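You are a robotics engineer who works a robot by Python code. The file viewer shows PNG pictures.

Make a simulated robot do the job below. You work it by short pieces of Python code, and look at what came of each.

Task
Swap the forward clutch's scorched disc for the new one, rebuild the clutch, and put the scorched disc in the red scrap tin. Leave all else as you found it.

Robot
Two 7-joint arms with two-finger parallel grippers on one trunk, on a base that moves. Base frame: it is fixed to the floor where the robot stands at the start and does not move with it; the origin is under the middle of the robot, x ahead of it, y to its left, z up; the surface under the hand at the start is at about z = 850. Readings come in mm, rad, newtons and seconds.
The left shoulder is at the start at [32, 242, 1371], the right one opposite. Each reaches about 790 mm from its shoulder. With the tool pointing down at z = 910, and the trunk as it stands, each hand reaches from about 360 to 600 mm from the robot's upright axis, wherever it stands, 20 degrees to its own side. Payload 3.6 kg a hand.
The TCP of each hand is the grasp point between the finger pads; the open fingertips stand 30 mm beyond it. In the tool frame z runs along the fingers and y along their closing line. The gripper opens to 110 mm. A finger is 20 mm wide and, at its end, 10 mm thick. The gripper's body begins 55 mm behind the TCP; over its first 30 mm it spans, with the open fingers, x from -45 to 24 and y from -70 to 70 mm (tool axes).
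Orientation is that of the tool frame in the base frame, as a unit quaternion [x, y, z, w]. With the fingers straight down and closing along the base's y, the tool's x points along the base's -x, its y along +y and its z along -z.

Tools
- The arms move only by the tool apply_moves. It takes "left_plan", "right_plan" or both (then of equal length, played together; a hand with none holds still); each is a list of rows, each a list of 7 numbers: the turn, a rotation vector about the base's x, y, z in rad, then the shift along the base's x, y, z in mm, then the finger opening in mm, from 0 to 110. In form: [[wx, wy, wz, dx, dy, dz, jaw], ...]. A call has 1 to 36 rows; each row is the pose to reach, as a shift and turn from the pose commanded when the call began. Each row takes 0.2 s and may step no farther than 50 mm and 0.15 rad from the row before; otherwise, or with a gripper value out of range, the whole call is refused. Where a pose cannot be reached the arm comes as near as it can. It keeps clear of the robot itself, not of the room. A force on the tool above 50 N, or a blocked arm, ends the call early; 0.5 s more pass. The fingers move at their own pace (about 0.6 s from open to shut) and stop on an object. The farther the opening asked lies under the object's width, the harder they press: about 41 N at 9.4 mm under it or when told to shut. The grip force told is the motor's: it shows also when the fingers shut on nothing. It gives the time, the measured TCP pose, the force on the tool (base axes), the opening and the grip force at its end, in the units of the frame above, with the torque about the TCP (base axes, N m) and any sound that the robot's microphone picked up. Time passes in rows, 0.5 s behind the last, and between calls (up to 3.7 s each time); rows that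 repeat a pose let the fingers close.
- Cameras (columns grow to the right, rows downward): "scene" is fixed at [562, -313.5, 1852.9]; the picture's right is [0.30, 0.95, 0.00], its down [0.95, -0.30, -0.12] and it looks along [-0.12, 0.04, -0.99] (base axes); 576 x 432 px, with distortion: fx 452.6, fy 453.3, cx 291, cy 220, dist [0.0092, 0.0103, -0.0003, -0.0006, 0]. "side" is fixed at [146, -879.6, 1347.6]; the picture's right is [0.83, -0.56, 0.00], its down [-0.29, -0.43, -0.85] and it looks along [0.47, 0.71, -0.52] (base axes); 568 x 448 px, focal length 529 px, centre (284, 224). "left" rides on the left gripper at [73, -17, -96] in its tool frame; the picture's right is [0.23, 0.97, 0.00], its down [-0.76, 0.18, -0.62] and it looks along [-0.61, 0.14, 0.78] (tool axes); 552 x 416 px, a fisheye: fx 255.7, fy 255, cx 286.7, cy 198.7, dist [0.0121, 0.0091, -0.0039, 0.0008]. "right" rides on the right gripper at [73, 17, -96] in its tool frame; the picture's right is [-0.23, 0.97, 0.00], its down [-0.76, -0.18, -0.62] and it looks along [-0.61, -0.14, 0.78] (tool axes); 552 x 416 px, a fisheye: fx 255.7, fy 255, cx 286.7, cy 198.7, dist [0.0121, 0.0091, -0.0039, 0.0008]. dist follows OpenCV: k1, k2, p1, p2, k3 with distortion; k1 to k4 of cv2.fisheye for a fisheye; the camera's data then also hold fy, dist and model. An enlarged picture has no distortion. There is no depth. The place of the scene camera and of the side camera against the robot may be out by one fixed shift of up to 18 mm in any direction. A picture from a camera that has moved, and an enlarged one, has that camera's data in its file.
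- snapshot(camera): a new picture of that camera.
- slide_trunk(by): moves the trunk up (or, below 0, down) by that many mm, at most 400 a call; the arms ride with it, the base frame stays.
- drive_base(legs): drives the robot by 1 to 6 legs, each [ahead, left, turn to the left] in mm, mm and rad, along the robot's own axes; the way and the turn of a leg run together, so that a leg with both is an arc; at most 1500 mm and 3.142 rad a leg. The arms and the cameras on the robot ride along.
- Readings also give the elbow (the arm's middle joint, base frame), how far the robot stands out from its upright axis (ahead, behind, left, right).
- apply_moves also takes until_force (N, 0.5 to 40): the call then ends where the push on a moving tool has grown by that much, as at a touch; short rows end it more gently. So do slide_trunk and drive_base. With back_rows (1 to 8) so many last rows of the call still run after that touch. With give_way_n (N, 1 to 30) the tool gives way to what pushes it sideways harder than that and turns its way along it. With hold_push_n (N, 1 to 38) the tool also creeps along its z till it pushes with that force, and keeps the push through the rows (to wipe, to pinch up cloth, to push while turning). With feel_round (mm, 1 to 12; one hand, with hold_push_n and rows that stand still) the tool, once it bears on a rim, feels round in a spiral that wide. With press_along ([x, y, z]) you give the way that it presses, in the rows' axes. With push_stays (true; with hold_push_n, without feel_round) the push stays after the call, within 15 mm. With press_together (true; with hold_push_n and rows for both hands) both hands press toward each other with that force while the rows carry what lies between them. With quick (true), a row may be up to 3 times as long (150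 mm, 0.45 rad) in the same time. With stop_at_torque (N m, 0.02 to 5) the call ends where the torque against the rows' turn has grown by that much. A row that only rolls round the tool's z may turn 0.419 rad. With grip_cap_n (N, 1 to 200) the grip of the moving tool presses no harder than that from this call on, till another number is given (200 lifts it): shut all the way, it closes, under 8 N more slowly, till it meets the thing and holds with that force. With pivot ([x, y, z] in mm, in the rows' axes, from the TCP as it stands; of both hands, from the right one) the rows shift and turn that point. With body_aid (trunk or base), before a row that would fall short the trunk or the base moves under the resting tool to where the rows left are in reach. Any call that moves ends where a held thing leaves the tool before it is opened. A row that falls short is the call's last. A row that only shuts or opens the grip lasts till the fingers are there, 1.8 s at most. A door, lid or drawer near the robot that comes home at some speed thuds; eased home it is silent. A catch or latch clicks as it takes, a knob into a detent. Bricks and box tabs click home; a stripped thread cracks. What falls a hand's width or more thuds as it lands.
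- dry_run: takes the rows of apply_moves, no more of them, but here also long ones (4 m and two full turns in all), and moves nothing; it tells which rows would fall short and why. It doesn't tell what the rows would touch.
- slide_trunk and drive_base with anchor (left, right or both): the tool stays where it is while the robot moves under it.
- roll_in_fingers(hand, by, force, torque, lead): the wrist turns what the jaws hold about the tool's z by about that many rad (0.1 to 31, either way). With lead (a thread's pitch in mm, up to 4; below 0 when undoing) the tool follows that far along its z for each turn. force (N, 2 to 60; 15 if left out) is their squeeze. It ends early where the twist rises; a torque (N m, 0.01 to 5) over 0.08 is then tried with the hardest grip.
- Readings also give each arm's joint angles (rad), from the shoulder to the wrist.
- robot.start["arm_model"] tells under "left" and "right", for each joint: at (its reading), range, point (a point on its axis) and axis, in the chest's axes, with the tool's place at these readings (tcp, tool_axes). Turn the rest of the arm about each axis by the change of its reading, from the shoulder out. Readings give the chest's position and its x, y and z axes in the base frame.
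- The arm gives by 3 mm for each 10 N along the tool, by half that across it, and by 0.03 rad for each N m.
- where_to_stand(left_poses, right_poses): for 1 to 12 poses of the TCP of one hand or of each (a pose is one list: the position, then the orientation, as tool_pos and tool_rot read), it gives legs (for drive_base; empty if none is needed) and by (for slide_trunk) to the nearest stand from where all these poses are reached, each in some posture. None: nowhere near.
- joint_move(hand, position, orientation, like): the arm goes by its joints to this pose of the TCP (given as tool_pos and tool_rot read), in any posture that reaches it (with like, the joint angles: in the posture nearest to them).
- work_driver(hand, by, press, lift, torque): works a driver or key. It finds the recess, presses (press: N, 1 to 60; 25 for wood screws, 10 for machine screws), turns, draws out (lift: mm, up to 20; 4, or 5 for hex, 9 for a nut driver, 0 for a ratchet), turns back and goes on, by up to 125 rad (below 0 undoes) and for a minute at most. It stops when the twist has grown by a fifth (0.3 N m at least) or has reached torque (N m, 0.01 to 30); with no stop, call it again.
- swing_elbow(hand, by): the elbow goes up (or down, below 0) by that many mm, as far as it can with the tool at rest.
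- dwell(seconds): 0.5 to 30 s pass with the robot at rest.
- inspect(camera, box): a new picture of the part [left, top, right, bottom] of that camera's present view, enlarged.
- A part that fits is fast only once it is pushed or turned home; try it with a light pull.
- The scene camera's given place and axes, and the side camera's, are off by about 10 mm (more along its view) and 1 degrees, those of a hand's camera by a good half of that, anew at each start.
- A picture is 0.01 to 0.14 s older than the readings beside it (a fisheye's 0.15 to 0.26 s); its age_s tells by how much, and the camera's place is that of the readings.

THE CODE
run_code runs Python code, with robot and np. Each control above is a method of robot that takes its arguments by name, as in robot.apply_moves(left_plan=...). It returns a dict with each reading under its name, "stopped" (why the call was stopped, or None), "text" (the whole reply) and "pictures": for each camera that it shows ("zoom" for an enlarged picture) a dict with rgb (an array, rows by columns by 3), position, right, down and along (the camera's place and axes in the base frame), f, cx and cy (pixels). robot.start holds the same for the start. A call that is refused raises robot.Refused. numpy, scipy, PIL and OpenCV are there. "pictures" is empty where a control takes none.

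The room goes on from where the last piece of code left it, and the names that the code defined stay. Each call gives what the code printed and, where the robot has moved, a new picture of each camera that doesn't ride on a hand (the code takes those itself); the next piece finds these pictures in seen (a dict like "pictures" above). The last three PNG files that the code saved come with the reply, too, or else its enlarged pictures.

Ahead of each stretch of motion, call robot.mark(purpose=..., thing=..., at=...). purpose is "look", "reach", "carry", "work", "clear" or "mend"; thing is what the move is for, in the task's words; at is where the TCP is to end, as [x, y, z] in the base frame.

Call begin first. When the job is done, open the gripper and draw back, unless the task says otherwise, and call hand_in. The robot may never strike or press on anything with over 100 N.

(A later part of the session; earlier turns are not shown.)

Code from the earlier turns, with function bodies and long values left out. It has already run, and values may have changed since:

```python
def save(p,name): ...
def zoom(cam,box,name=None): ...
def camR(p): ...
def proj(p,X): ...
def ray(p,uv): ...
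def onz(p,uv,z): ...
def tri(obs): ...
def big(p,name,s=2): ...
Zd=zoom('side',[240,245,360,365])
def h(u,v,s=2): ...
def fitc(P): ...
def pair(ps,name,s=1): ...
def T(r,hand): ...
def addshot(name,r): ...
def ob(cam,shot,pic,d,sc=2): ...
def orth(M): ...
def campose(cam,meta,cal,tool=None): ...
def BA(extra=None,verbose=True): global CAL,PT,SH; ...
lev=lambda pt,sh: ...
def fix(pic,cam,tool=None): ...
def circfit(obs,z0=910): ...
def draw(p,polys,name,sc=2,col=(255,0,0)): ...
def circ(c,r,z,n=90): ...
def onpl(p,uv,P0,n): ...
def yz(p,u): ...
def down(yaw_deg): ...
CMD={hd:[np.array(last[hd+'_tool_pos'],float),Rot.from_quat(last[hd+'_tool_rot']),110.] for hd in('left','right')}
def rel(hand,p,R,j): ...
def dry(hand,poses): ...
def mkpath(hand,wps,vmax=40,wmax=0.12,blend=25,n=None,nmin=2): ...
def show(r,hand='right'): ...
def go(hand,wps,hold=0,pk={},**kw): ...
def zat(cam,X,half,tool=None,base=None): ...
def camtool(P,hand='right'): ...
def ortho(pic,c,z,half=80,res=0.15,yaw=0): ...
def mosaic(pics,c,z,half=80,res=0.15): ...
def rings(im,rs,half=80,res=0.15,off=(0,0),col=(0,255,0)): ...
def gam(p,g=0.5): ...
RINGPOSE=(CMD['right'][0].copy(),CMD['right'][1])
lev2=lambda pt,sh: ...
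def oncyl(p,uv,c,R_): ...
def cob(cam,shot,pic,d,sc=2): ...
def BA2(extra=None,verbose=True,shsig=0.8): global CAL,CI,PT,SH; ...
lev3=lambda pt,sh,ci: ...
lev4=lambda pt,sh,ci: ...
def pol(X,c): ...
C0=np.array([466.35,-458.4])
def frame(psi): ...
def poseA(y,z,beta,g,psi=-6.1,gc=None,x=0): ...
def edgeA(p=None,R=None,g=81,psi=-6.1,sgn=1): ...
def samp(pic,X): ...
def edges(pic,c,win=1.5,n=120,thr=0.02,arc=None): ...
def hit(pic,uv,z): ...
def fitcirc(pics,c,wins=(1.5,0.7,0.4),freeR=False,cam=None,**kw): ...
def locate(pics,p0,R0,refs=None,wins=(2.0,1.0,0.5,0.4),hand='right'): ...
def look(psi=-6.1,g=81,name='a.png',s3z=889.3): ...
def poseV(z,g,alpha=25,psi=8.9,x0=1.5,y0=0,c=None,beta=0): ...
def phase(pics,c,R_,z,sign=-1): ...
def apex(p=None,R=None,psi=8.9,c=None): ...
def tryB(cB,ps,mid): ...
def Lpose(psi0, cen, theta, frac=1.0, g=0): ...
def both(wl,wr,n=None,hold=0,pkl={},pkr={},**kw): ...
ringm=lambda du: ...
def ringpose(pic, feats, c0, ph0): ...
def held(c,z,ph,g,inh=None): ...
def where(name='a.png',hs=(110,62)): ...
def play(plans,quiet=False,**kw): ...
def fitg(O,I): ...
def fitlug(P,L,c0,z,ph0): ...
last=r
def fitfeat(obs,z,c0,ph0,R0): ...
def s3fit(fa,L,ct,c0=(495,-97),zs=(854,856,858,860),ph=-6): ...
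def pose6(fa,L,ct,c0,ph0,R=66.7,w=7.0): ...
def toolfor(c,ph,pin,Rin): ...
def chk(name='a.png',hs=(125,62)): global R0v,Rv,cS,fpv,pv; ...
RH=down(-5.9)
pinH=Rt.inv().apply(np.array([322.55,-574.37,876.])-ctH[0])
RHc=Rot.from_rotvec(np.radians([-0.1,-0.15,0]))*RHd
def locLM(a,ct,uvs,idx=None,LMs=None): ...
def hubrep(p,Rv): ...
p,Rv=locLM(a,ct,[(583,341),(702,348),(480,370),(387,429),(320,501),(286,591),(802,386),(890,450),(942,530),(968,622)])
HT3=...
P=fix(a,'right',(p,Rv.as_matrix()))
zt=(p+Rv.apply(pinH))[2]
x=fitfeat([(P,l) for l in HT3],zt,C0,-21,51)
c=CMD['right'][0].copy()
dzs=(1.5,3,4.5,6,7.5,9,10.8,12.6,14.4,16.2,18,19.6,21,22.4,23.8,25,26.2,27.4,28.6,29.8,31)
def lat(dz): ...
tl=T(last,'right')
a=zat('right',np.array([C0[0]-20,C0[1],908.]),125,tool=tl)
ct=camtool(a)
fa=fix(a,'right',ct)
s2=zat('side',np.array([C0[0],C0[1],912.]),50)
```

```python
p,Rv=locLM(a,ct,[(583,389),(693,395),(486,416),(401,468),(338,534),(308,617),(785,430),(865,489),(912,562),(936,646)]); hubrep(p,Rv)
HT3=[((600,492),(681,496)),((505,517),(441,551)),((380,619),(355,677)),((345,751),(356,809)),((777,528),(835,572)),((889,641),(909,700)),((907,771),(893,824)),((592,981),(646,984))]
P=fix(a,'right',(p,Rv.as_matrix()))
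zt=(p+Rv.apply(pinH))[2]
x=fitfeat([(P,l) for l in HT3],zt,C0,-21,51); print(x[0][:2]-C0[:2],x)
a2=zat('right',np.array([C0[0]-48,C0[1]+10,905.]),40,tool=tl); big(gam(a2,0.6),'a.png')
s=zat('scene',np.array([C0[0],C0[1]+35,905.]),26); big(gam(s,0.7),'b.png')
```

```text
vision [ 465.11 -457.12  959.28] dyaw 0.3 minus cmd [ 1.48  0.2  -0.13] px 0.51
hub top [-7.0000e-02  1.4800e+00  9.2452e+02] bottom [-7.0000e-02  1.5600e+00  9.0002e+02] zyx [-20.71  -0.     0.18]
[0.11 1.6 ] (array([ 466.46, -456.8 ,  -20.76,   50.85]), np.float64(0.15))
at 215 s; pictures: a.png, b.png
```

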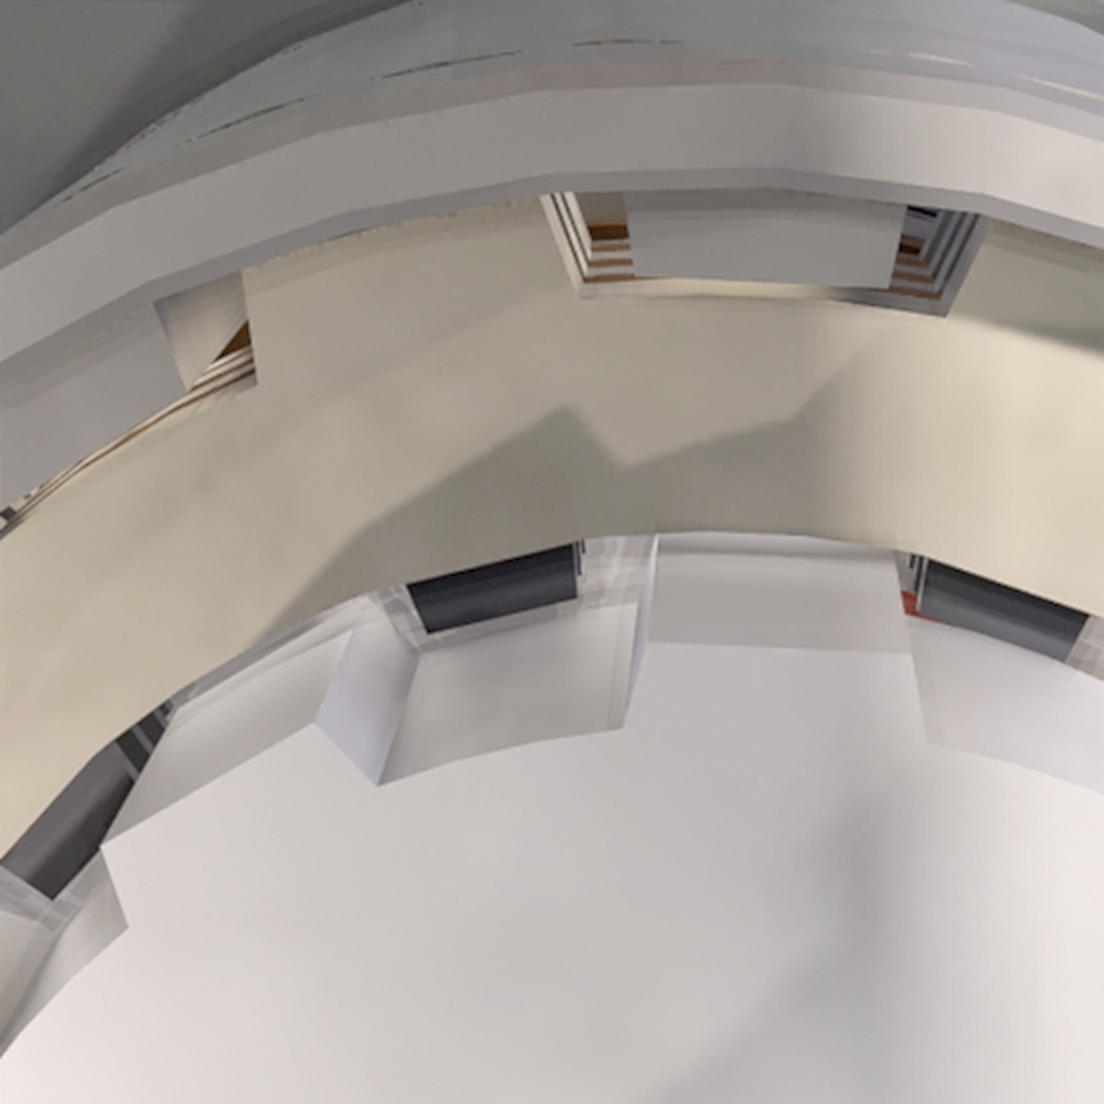

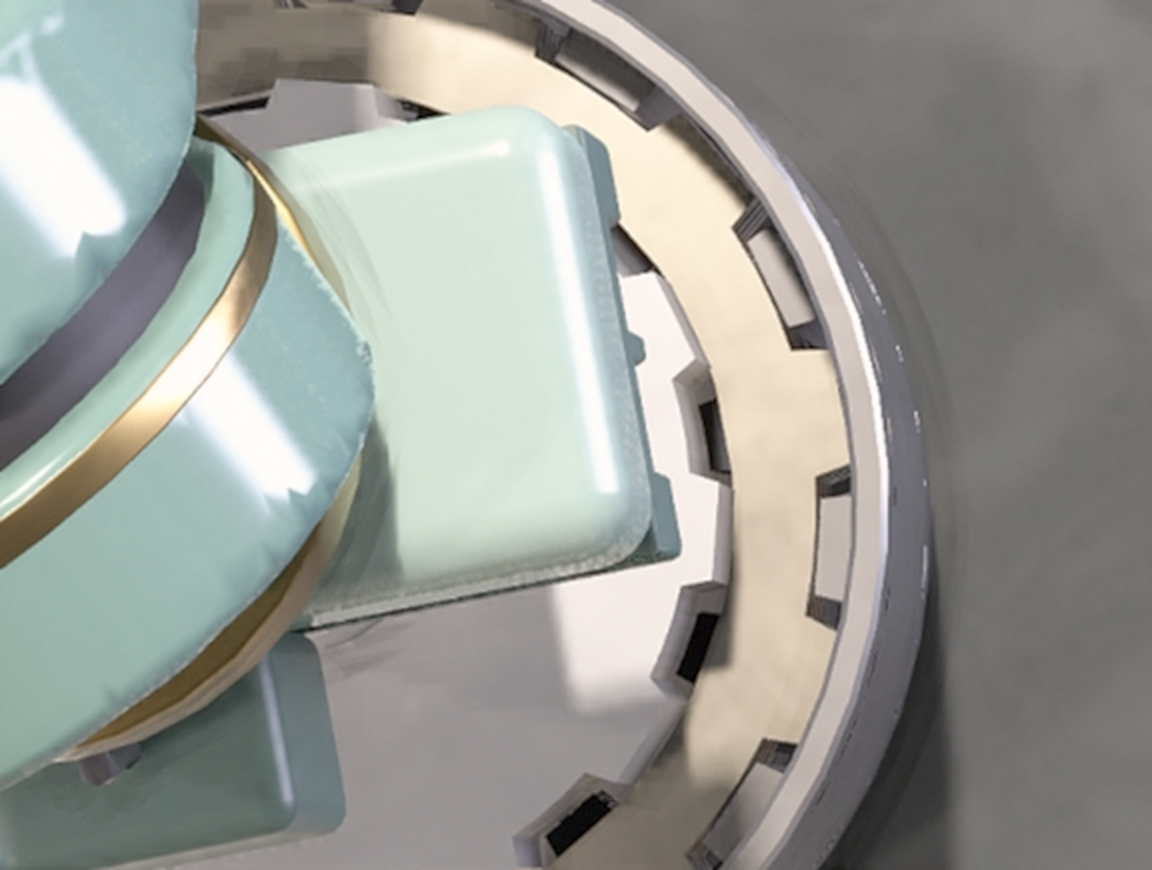

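```python
c=CMD['right'][0].copy()
r=play({'right':[(c+[0,-0.6,0.4],RHc,20),(c+[-0.1,-1.2,0.4],RHc,20),(c+[-0.15,-1.5,0.2],RHc,20),(c+[-0.15,-1.5,0.2],RHc,20)]})
```

```text
t 216.0 right pos [ 466.9 -457.6  960.3] err [3.4 1.2 0.7] [0.4  0.21 0.02] F [0.9, -0.7, -5.7] M [0.02, 0.01, 0.01] gap 35.5 gf 41.1 STOP: None []
at 216 s; pictures: scene, side
```

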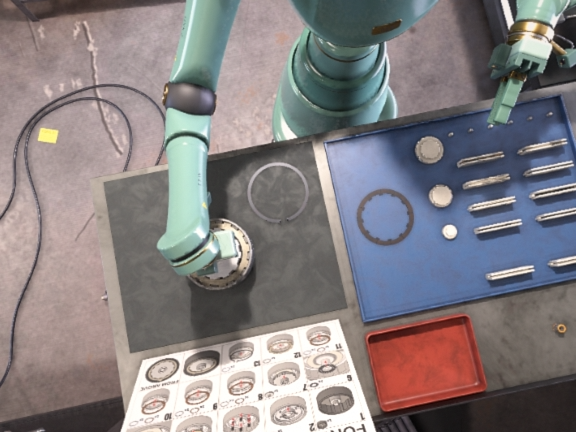

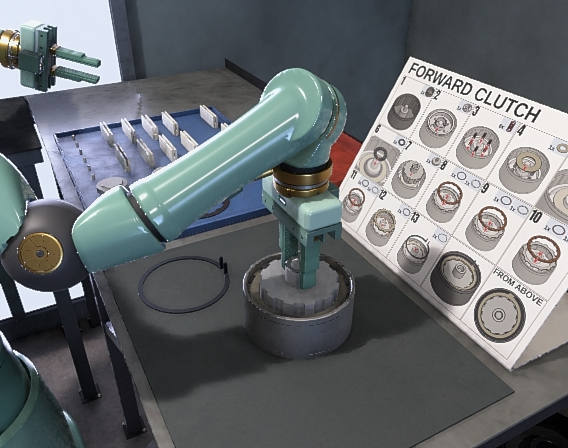

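```python
tl=T(last,'right')
a=zat('right',np.array([C0[0]-20,C0[1],908.]),125,tool=tl)
ct=camtool(a); print(ct[0], tl[0])
fa=fix(a,'right',ct)
big(gam(fa,0.8),'a.png')
```

```text
[ 464.85196687 -459.30026628  959.49191755] [ 466.9 -457.6  960.3]
at 216 s; pictures: a.png
```

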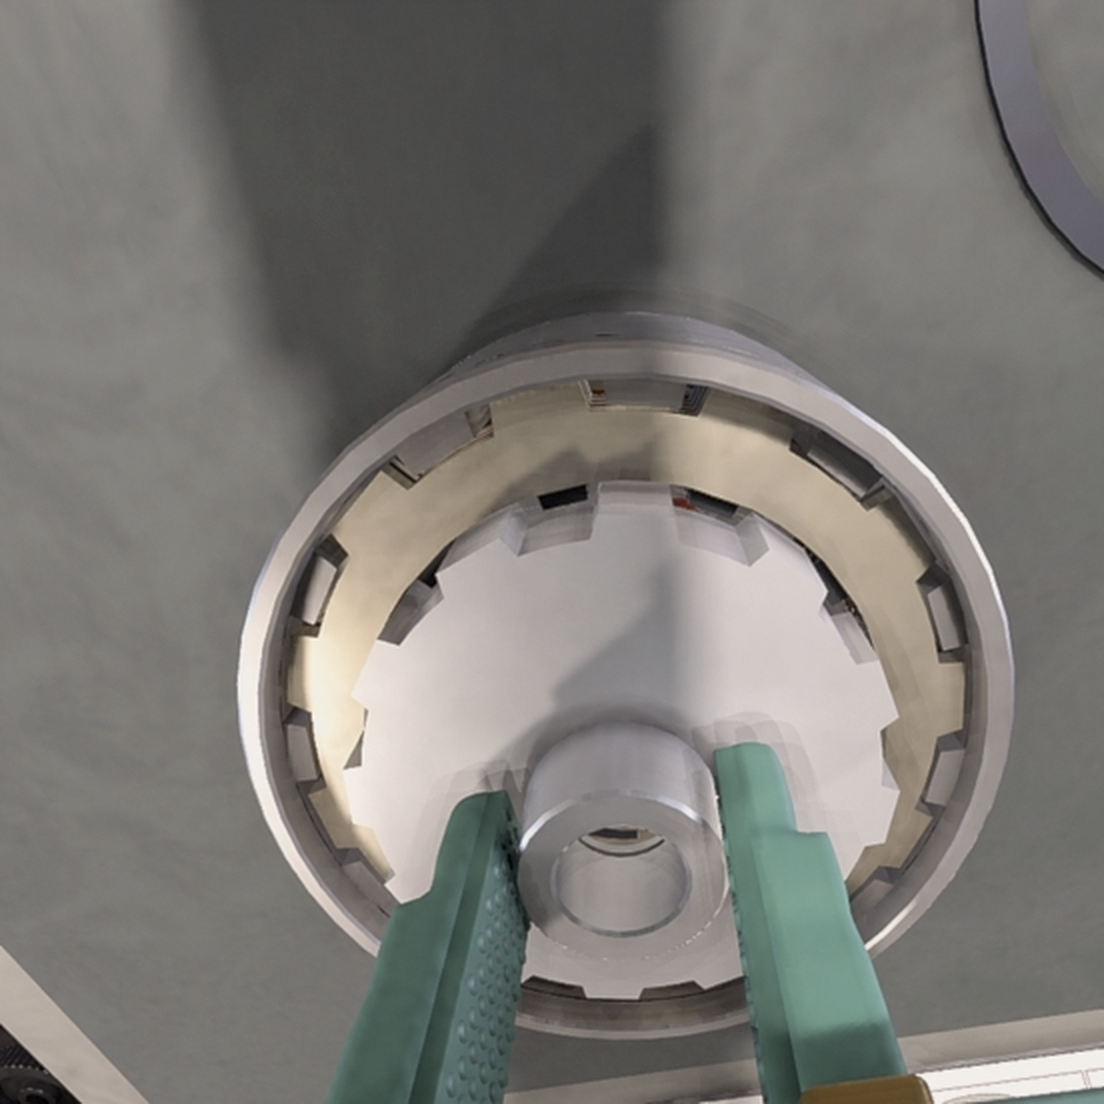

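```python
p,Rv=locLM(a,ct,[(590,410),(698,416),(494,436),(409,488),(348,554),(318,636),(790,450),(868,509),(915,582),(939,663)]); hubrep(p,Rv)
HT3=[((594,511),(673,516)),((500,537),(435,571)),((379,639),(352,696)),((343,769),(353,825)),((769,549),(827,593)),((879,660),(900,718)),((898,789),(885,842)),((585,996),(639,999))]
P=fix(a,'right',(p,Rv.as_matrix()))
zt=(p+Rv.apply(pinH))[2]
x=fitfeat([(P,l) for l in HT3],zt,C0,-21,51); print(x[0][:2]-C0[:2],x)
```

```text
vision [ 464.76 -459.01  959.5 ] dyaw 0.15 minus cmd [ 1.27 -0.19 -0.1 ] px 0.45
hub top [-4.9000e-01 -4.6000e-01  9.2475e+02] bottom [-5.3000e-01 -4.1000e-01  9.0025e+02] zyx [-20.82   0.1    0.1 ]
[-0.57 -0.42] (array([ 465.78, -458.82,  -20.9 ,   50.74]), np.float64(0.16))
at 216 s; pictures: none, as the robot has not moved
```

```python
c=CMD['right'][0].copy()
dzs=(1.2,2.4,3.8,5.3,6.8,8.3,9.8,11.3,12.8,14.2,15.5,16.8,18,19.2,20.4,21.6,22.8)
r=play({'right':[(c+[0.05,0.1,-dz],RHc,20) for dz in dzs]},until_force=4.5)
print(CMD['right'][0]-c)
```

```text
t 218.5 right pos [ 465.1 -457.2  947.9] err [1.6 1.5 0. ] [0.28 0.1  0.02] F [2.7, 1.6, -6.2] M [0.02, -0.06, 0.01] gap 35.5 gf 40.9 STOP: stopped in row 10 (right hand): the force on the tool changed by as much as was asked; the commanded pose now lies on the row's line, as far along as the tool got []
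[  0.05     0.1    -11.7125]
at 219 s; pictures: scene, side
```

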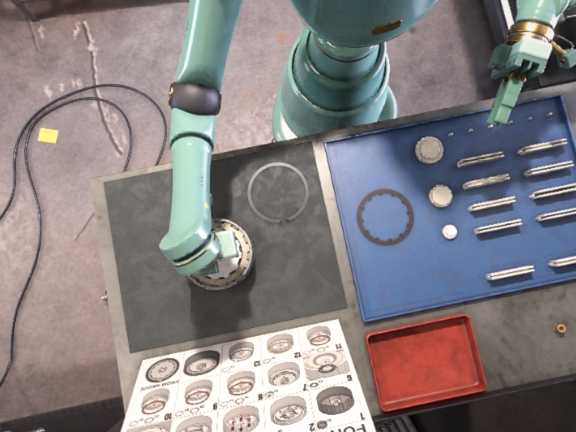

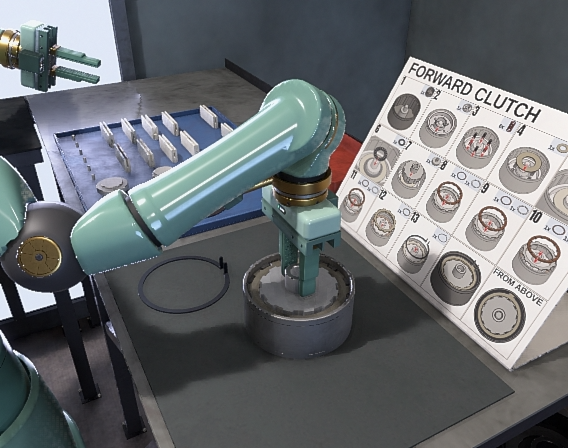

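```python
tl=T(last,'right')
a=zat('right',np.array([C0[0]-15,C0[1],908.]),125,tool=tl)
ct=camtool(a); print(ct[0], tl[0])
fa=fix(a,'right',ct)
big(gam(fa,0.8),'a.png')
s2=zat('side',np.array([C0[0],C0[1],912.]),50); big(gam(s2,0.8),'b.png')
```

```text
[ 464.06802087 -458.68350348  948.17200914] [ 465.1 -457.2  947.9]
at 219 s; pictures: a.png, b.png
```

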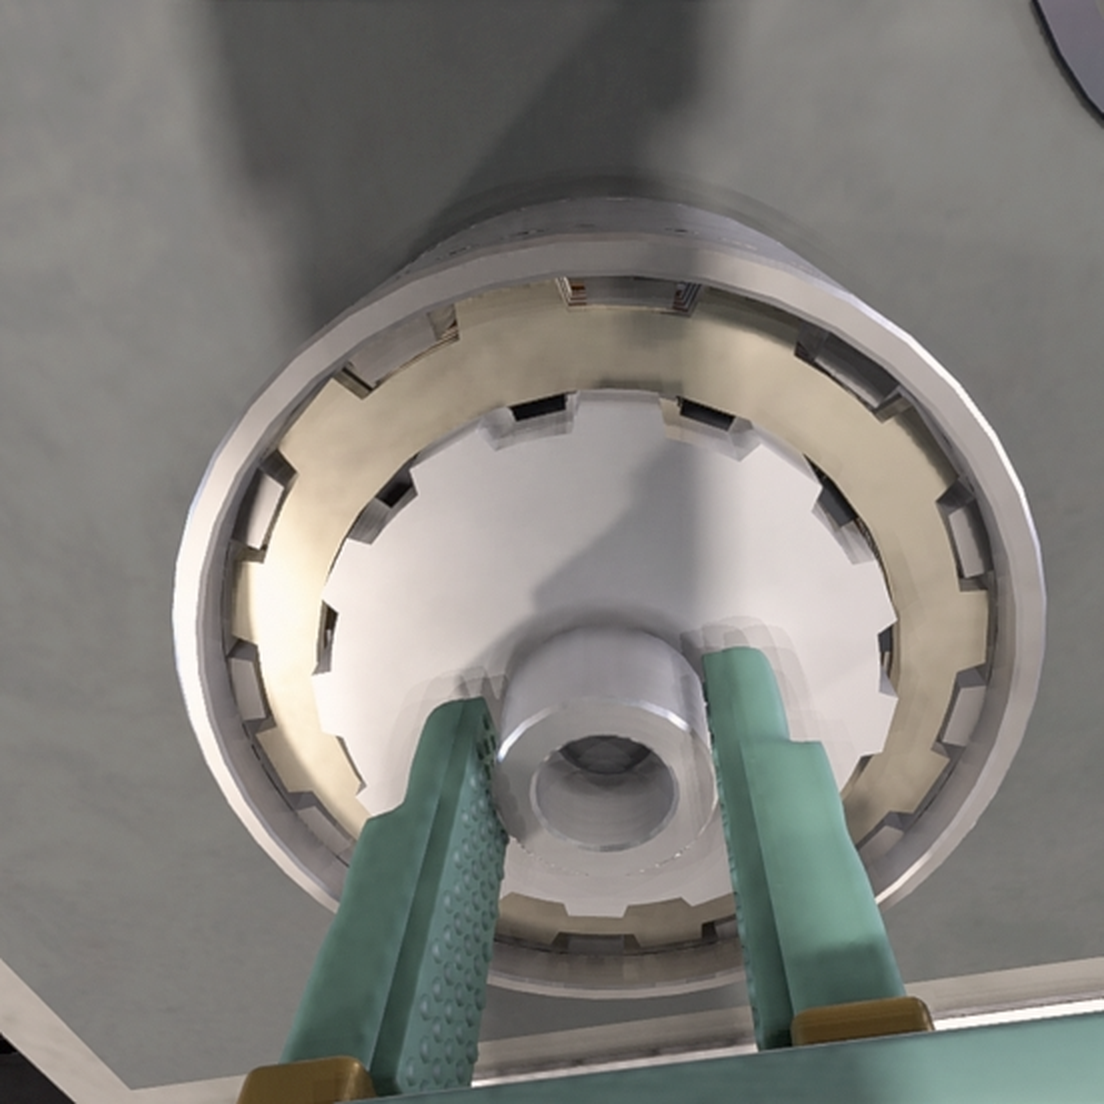

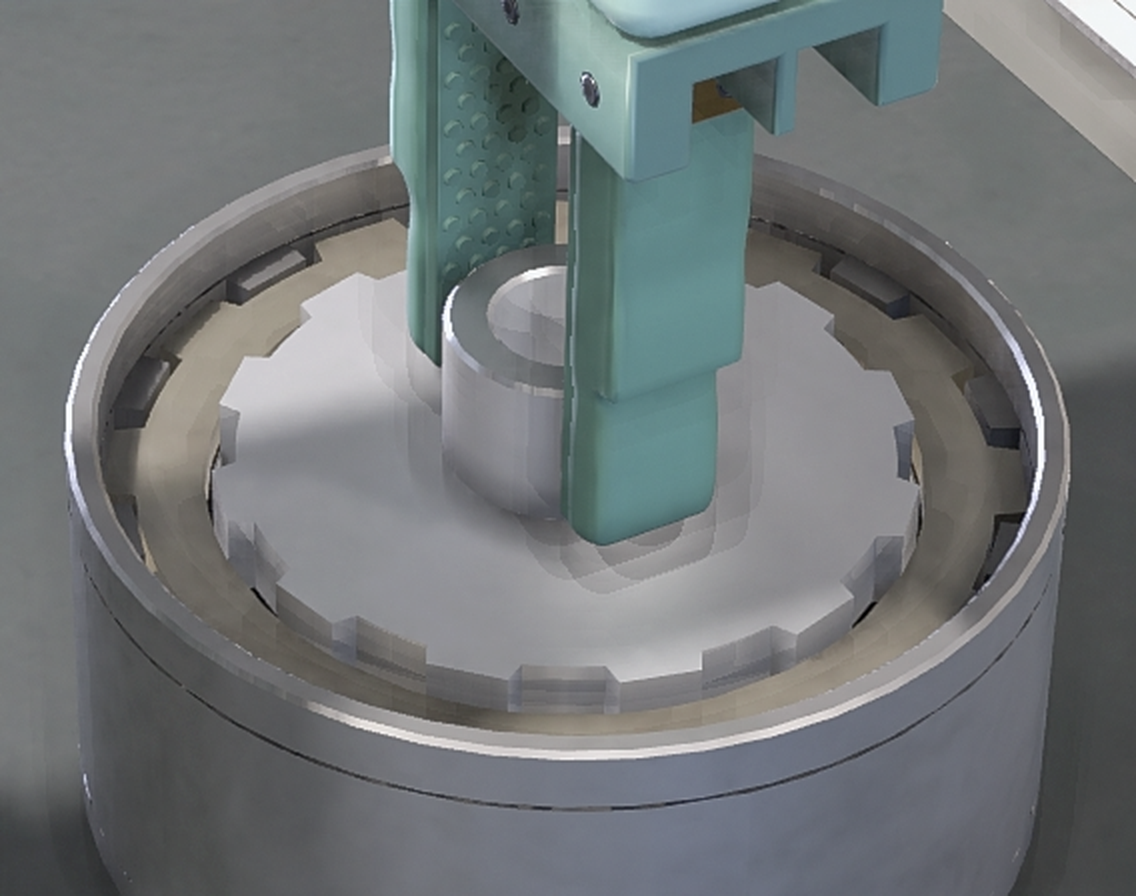

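```python
c=CMD['right'][0].copy()
dzs=(1.2,2.4,3.6,4.8,6,7,8,9,10,11,12)
r=play({'right':[(c+[0.1,0,-dz],RHc,20) for dz in dzs]},until_force=6)
print(CMD['right'][0]-c)
```

```text
t 221.4 right pos [ 465.9 -457.6  940.4] err [2.3 1.1 0. ] [ 0.28 -0.01  0.02] F [1.4, 0.1, -4.2] M [0.01, -0.02, -0.01] gap 35.5 gf 41.2 STOP: stopped in row 11 (right hand): the force on the tool changed by as much as was asked; the commanded pose now lies on the row's line, as far along as the tool got []
[ 0.1  0.  -7.5]
at 221 s; pictures: scene, side
```

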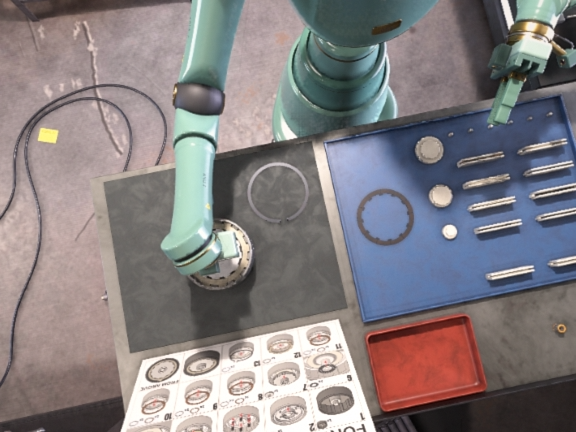

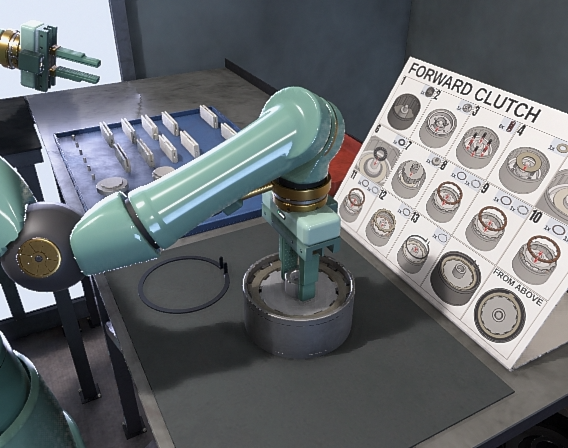

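```python
tl=T(last,'right')
a=zat('right',np.array([C0[0]-10,C0[1],908.]),125,tool=tl)
ct=camtool(a); print(ct[0], tl[0])
fa=fix(a,'right',ct)
big(gam(fa,0.8),'a.png')
s2=zat('side',np.array([C0[0],C0[1],912.]),50); big(gam(s2,0.8),'b.png')
```

```text
[ 464.83879031 -457.98916212  939.7234102 ] [ 465.9 -457.6  940.4]
at 221 s; pictures: a.png, b.png
```

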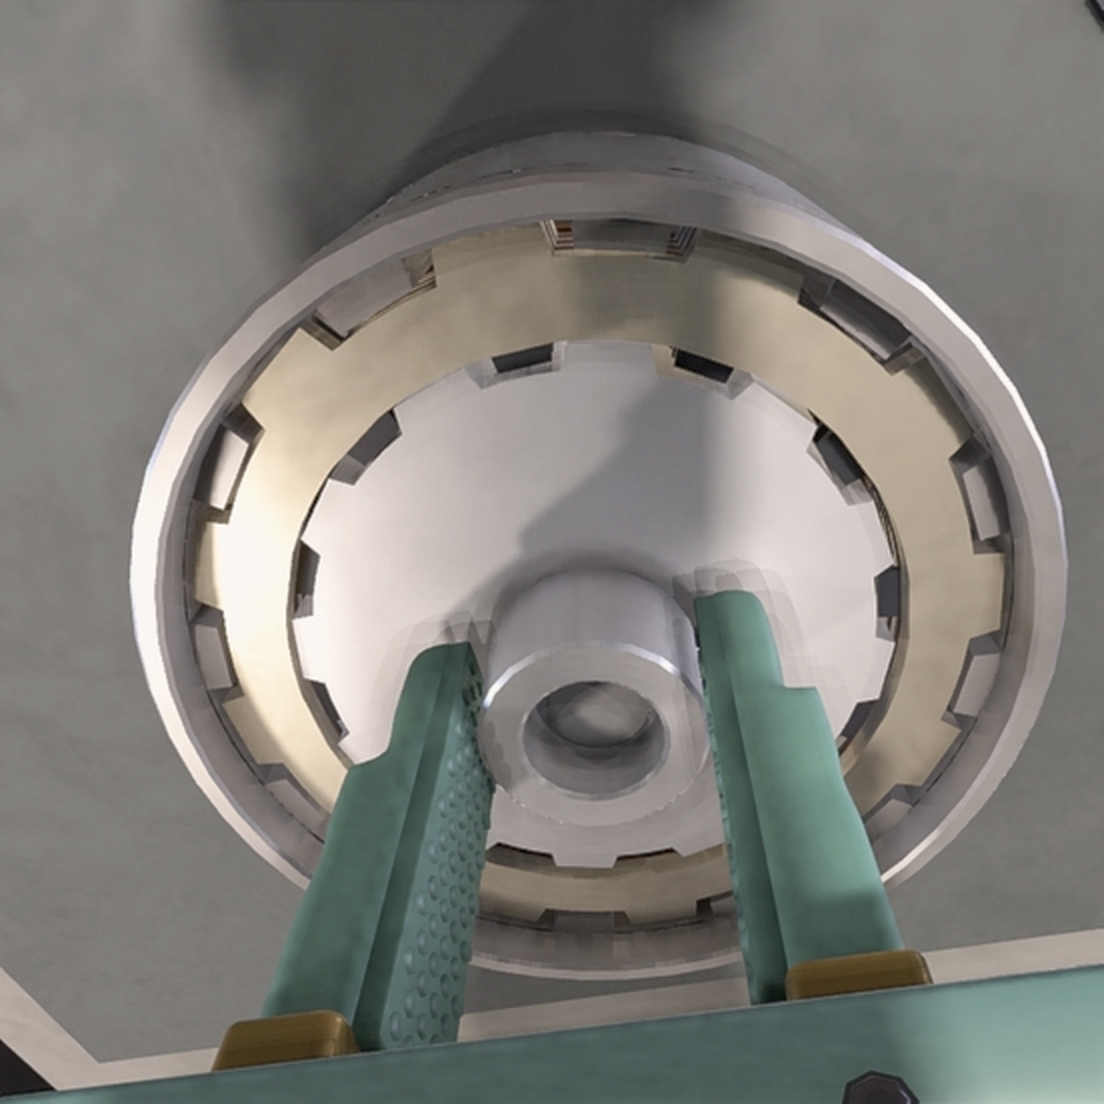

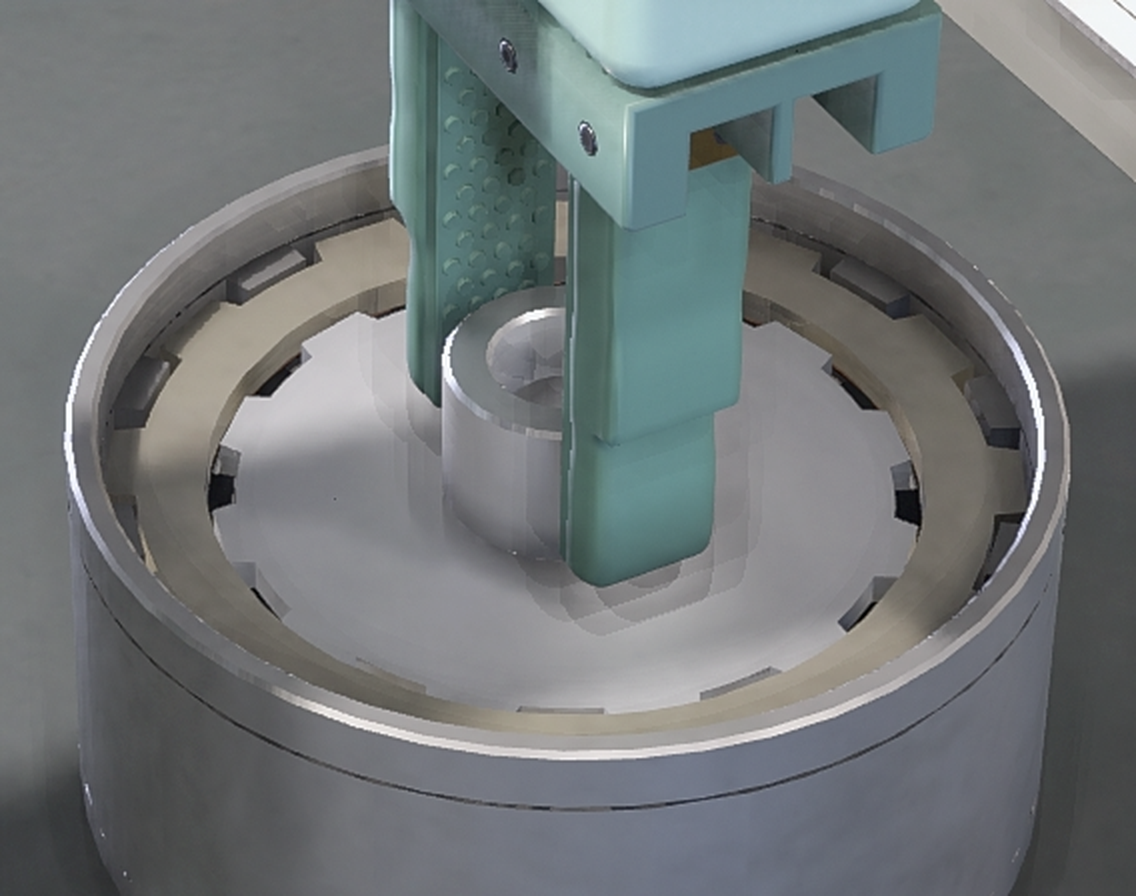

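```python
p,Rv=locLM(a,ct,[(553,252),(685,259),(437,286),(333,351),(264,430),(228,523),(798,302),(892,376),(950,461),(975,553)]); hubrep(p,Rv)
P=fix(a,'right',(p,Rv.as_matrix()))
HR3=[((560,369),(484,389)),((402,433),(352,485)),((321,556),(311,616)),((657,374),(731,399)),((806,447),(849,503)),((874,577),(876,635)),((329,684),(348,735))]
for z in (904,905.5,907): print(z,fitfeat([(P,l) for l in HR3],z,C0,-6,47.45))
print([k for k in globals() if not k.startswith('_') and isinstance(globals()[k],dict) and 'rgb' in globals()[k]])
print(robot.start['pictures'].keys())
```

```text
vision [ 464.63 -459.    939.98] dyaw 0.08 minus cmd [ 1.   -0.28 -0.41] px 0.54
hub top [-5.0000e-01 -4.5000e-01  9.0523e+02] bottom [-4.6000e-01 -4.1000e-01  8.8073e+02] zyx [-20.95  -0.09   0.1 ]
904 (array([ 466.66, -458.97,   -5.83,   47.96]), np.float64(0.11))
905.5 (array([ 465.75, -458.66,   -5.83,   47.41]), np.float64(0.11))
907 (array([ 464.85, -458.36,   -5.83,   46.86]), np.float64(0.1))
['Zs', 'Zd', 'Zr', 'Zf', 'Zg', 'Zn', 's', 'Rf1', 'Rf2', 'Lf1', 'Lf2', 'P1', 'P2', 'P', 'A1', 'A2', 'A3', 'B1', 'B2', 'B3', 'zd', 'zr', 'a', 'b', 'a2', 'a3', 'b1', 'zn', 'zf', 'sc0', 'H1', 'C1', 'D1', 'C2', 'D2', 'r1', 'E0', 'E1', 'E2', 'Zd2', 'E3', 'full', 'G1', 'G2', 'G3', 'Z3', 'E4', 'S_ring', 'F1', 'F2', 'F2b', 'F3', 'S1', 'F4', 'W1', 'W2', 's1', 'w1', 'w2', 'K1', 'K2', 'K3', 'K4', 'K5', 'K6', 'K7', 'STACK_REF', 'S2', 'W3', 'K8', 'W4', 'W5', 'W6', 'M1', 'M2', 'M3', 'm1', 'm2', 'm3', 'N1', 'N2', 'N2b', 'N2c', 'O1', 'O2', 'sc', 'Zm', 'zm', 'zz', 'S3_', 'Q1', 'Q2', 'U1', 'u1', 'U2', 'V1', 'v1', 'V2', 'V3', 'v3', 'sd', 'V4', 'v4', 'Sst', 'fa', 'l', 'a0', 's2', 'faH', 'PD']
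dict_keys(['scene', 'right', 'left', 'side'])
at 221 s; pictures: none, as the robot has not moved
```

```python
robot.mark(purpose='clear',thing='clutch hub',at=[464,-459,975])
c=CMD['right'][0].copy()
r=play({'right':[(c+[0,0,-1.5],RHc,20),(c+[0,0,-1.5],RHc,48),(c+[0,0,0],RHc,48)]})
print(RINGPOSE)
rp=RINGPOSE[0]
robot.mark(purpose='reach',thing='snap ring, by its ears',at=[float(x) for x in rp])
w=[(np.array([c[0],c[1],978.]),RH,48),(np.array([rp[0]+8,rp[1]-40,964.]),RH,48),(np.array([rp[0],rp[1],940.]),RH,48),(np.array([rp[0],rp[1],913.]),RH,48)]
ps=mkpath('right',w,vmax=36,blend=16)
ps=[(q[0],q[1],48 if i<4 else 36) for i,q in enumerate(ps)]
for q in ps: print(np.round(q[0],1))
r=play({'right':ps})
```

```text
t 222.3 right pos [ 465.6 -458.6  939.5] err [ 2.   0.1 -0.9] [0.28 0.1  0.02] F [0.3, 0.1, -0.3] M [0.01, 0.02, 0.01] gap 48.5 gf 0.1 STOP: None []
(array([ 434.7, -305.7,  894.7]), Rotation.from_matrix(array([[-0.99459382,  0.1038206 ,  0.00210051],
                            [ 0.1038246 ,  0.99459382,  0.00189266],
                            [-0.00189266,  0.00210051, -0.999996  ]])))
[ 463.6 -458.7  951.3]
[ 463.  -455.3  971.9]
[ 458.4 -430.2  974.5]
[ 452.7 -399.6  970.7]
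[ 447.  -369.   966.9]
[ 441.4 -339.5  959.6]
[ 436.3 -313.9  943.7]
[ 434.7 -305.7  923.9]
[ 434.7 -305.7  913. ]
t 225.0 right pos [ 435.6 -306.5  911.2] err [ 0.9 -0.8 -1.8] [-0.01 -0.11 -0.06] F [-0.4, 0.5, -0.1] M [0.0, 0.0, 0.0] gap 36.5 gf 0.0 STOP: None []
at 225 s; pictures: scene, side
```

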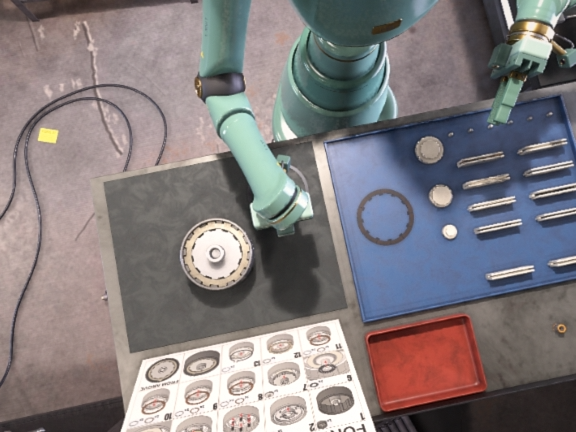

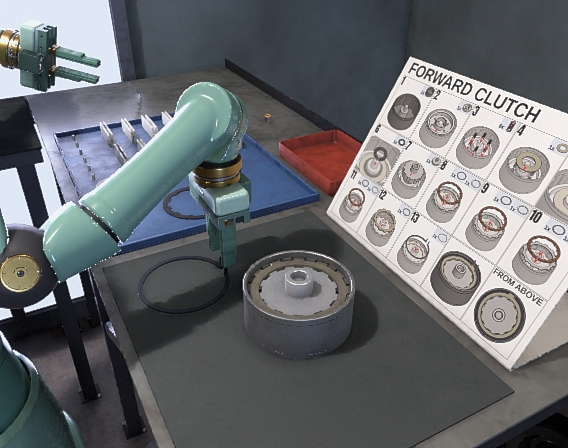

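```python
tl=T(last,'right')
a=zat('right',np.array([rp[0]-45,rp[1]+4,858.]),135,tool=tl)
ct=camtool(a); print(ct[0], tl[0])
fa=fix(a,'right',ct)
big(gam(fa,0.6),'a.png')
sidepos=robot.start['pictures']['side']['position']
for k in list(globals()):
    v=globals()[k]
    if isinstance(v,dict) and 'rgb' in v and np.linalg.norm(np.array(v['position'])-np.array(sidepos))<30:
        print(k,round(v['f']),np.round(np.ravel(proj(v,np.array([C0[0],C0[1],906.]))),0))
```

```text
[ 435.27619009 -306.54898356  911.72320629] [ 435.6 -306.5  911.2]
Zd 1976 [317. 213.]
Zf 2156 [1175.  783.]
B1 2148 [888. 699.]
zd 1976 [277. 163.]
b1 2148 [844. 645.]
zf 2156 [1131.  728.]
D1 2635 [ 79. 957.]
D2 2372 [122. 502.]
E2 1976 [298. 288.]
Zd2 1976 [317. 213.]
Z3 1482 [295. 300.]
W1 5646 [165. 471.]
W2 8470 [226. 707.]
w1 5646 [ 57. 330.]
w2 8470 [ 64. 496.]
K5 1912 [403. 438.]
W3 4698 [363. 394.]
W4 4698 [363. 394.]
W5 4698 [363. 394.]
W6 4698 [363. 394.]
N2 4698 [363. 394.]
N2b 4698 [363. 394.]
N2c 4295 [380. 347.]
zz 1744 [283. 261.]
Q2 1694 [988. 775.]
V2 2635 [ 950. 1076.]
sd 2635 [ 900. 1011.]
s2 2372 [328. 296.]
at 225 s; pictures: a.png
```

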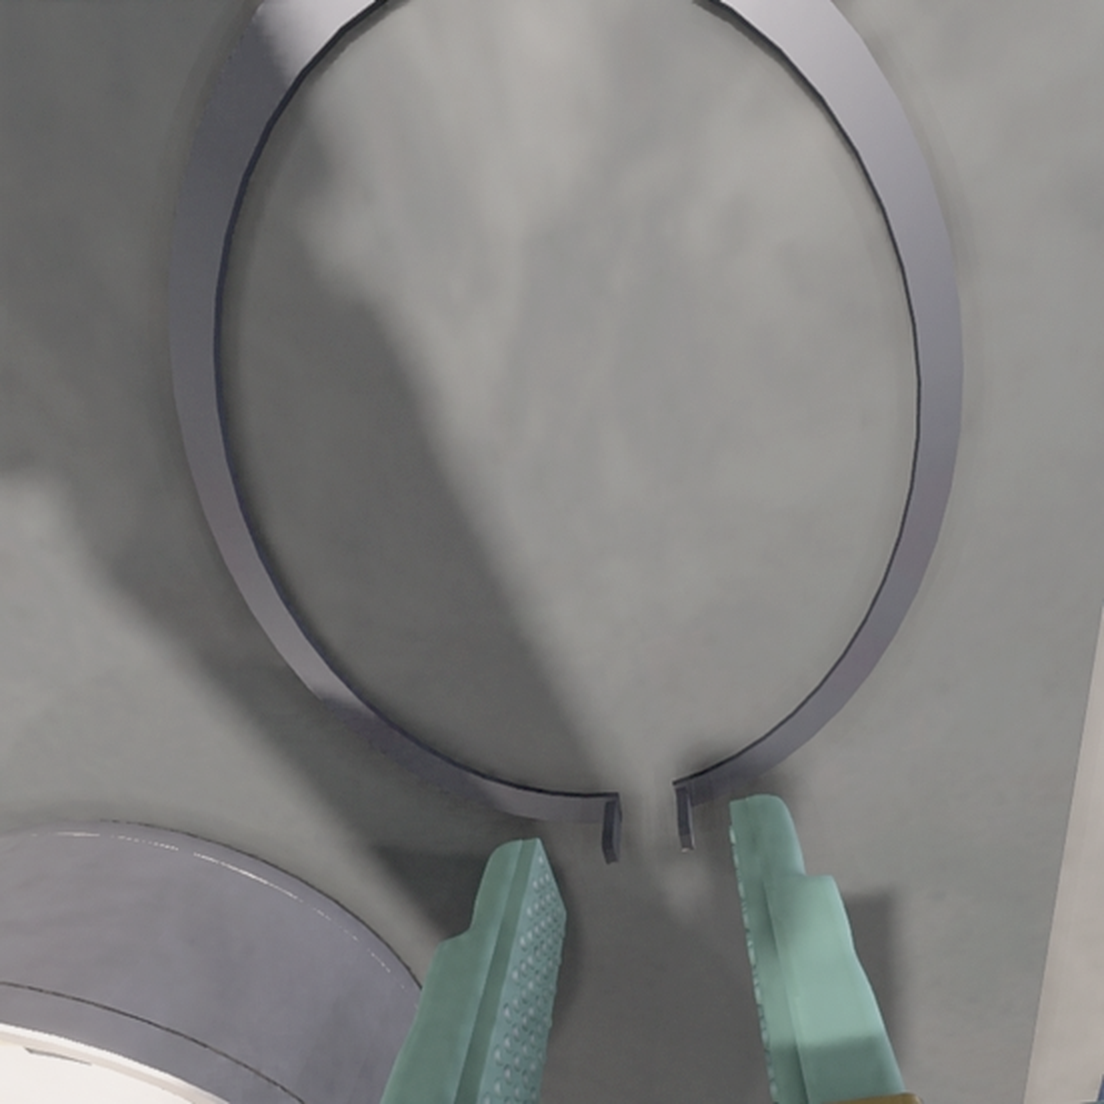

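```python
import cv2
from PIL import Image
def Kmat(p): return np.array([[p['f'],0,p['cx']],[0,p.get('fy',p['f']),p['cy']],[0,0,1.]])
def Rm(p): return np.array([p['right'],p['down'],p['along']],float)
def warp(src,dst,s=1):
    H=np.diag([s,s,1.])@Kmat(dst)@Rm(dst)@np.linalg.inv(Rm(src))@np.linalg.inv(Kmat(src))
    hh,ww=dst['rgb'].shape[:2]
    return cv2.warpPerspective(np.asarray(src['rgb']),H,(int(ww*s),int(hh*s)),flags=cv2.INTER_CUBIC)
now=zat('side',np.array([C0[0],C0[1],905.]),55)
print(now['position'],Zd['position'])
i1=warp(Zd,now,1.5); i2=warp(now,now,1.5)
Image.fromarray(np.vstack([i1[60:520],i2[60:520]])).save('b.png')
```

```text
[ 146.  -879.6 1347.6] [ 146.  -879.6 1347.6]
at 225 s; pictures: b.png
```

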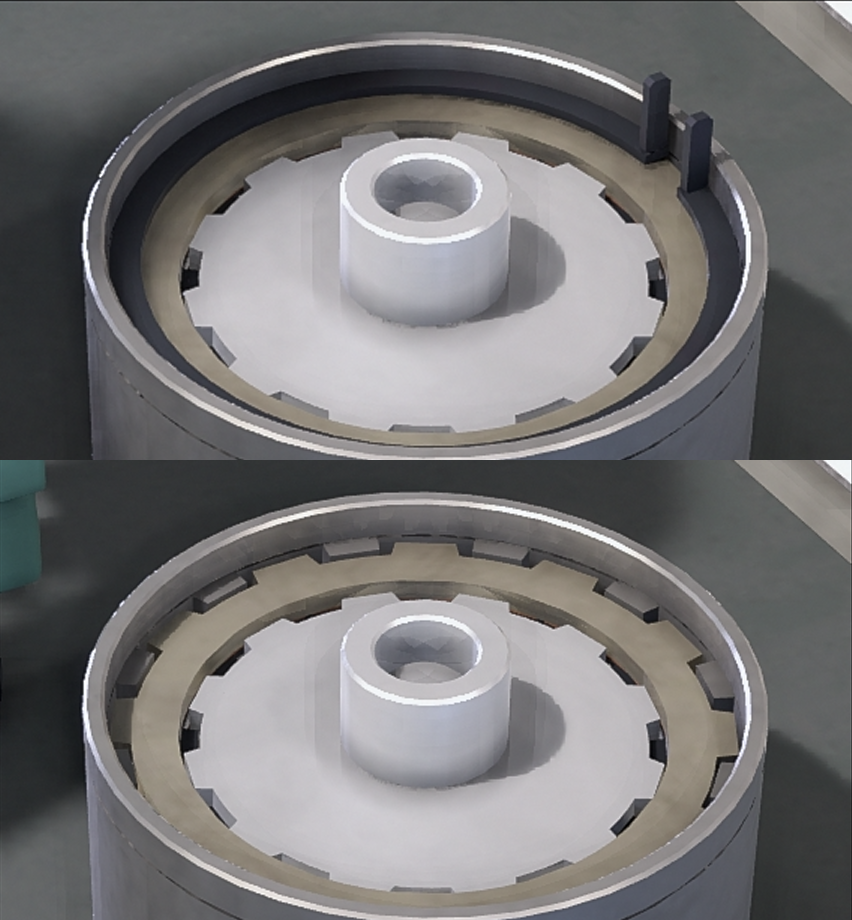

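```python
a2=zat('right',np.array([rp[0],rp[1],865.]),30,tool=tl); fb=fix(a2,'right',ct); big(gam(fb,0.5),'a.png')
a3=zat('right',np.array([rp[0]-62,rp[1]+6,855.]),185,tool=tl); fc=fix(a3,'right',ct); big(gam(fc,0.6),'b.png')
for z in (853.5,855):
  for R0_ in (60.2,67.8):
    f=fitcirc([fa,fc],[372,-299,z,R0_],wins=(2.5,1.2,0.6,0.4),freeR=True); print(np.round(f[0],2),f[1:])
```

```text
[ 373.35 -299.71  853.5    60.62] (45, 0.03963742654379132)
[ 373.81 -299.67  853.5    67.92] (74, 0.009209659300324802)
[ 373.27 -299.54  855.     60.08] (47, 0.03609790944010882)
[ 373.67 -299.47  855.     67.26] (67, 0.009949177142814847)
at 225 s; pictures: a.png, b.png
```

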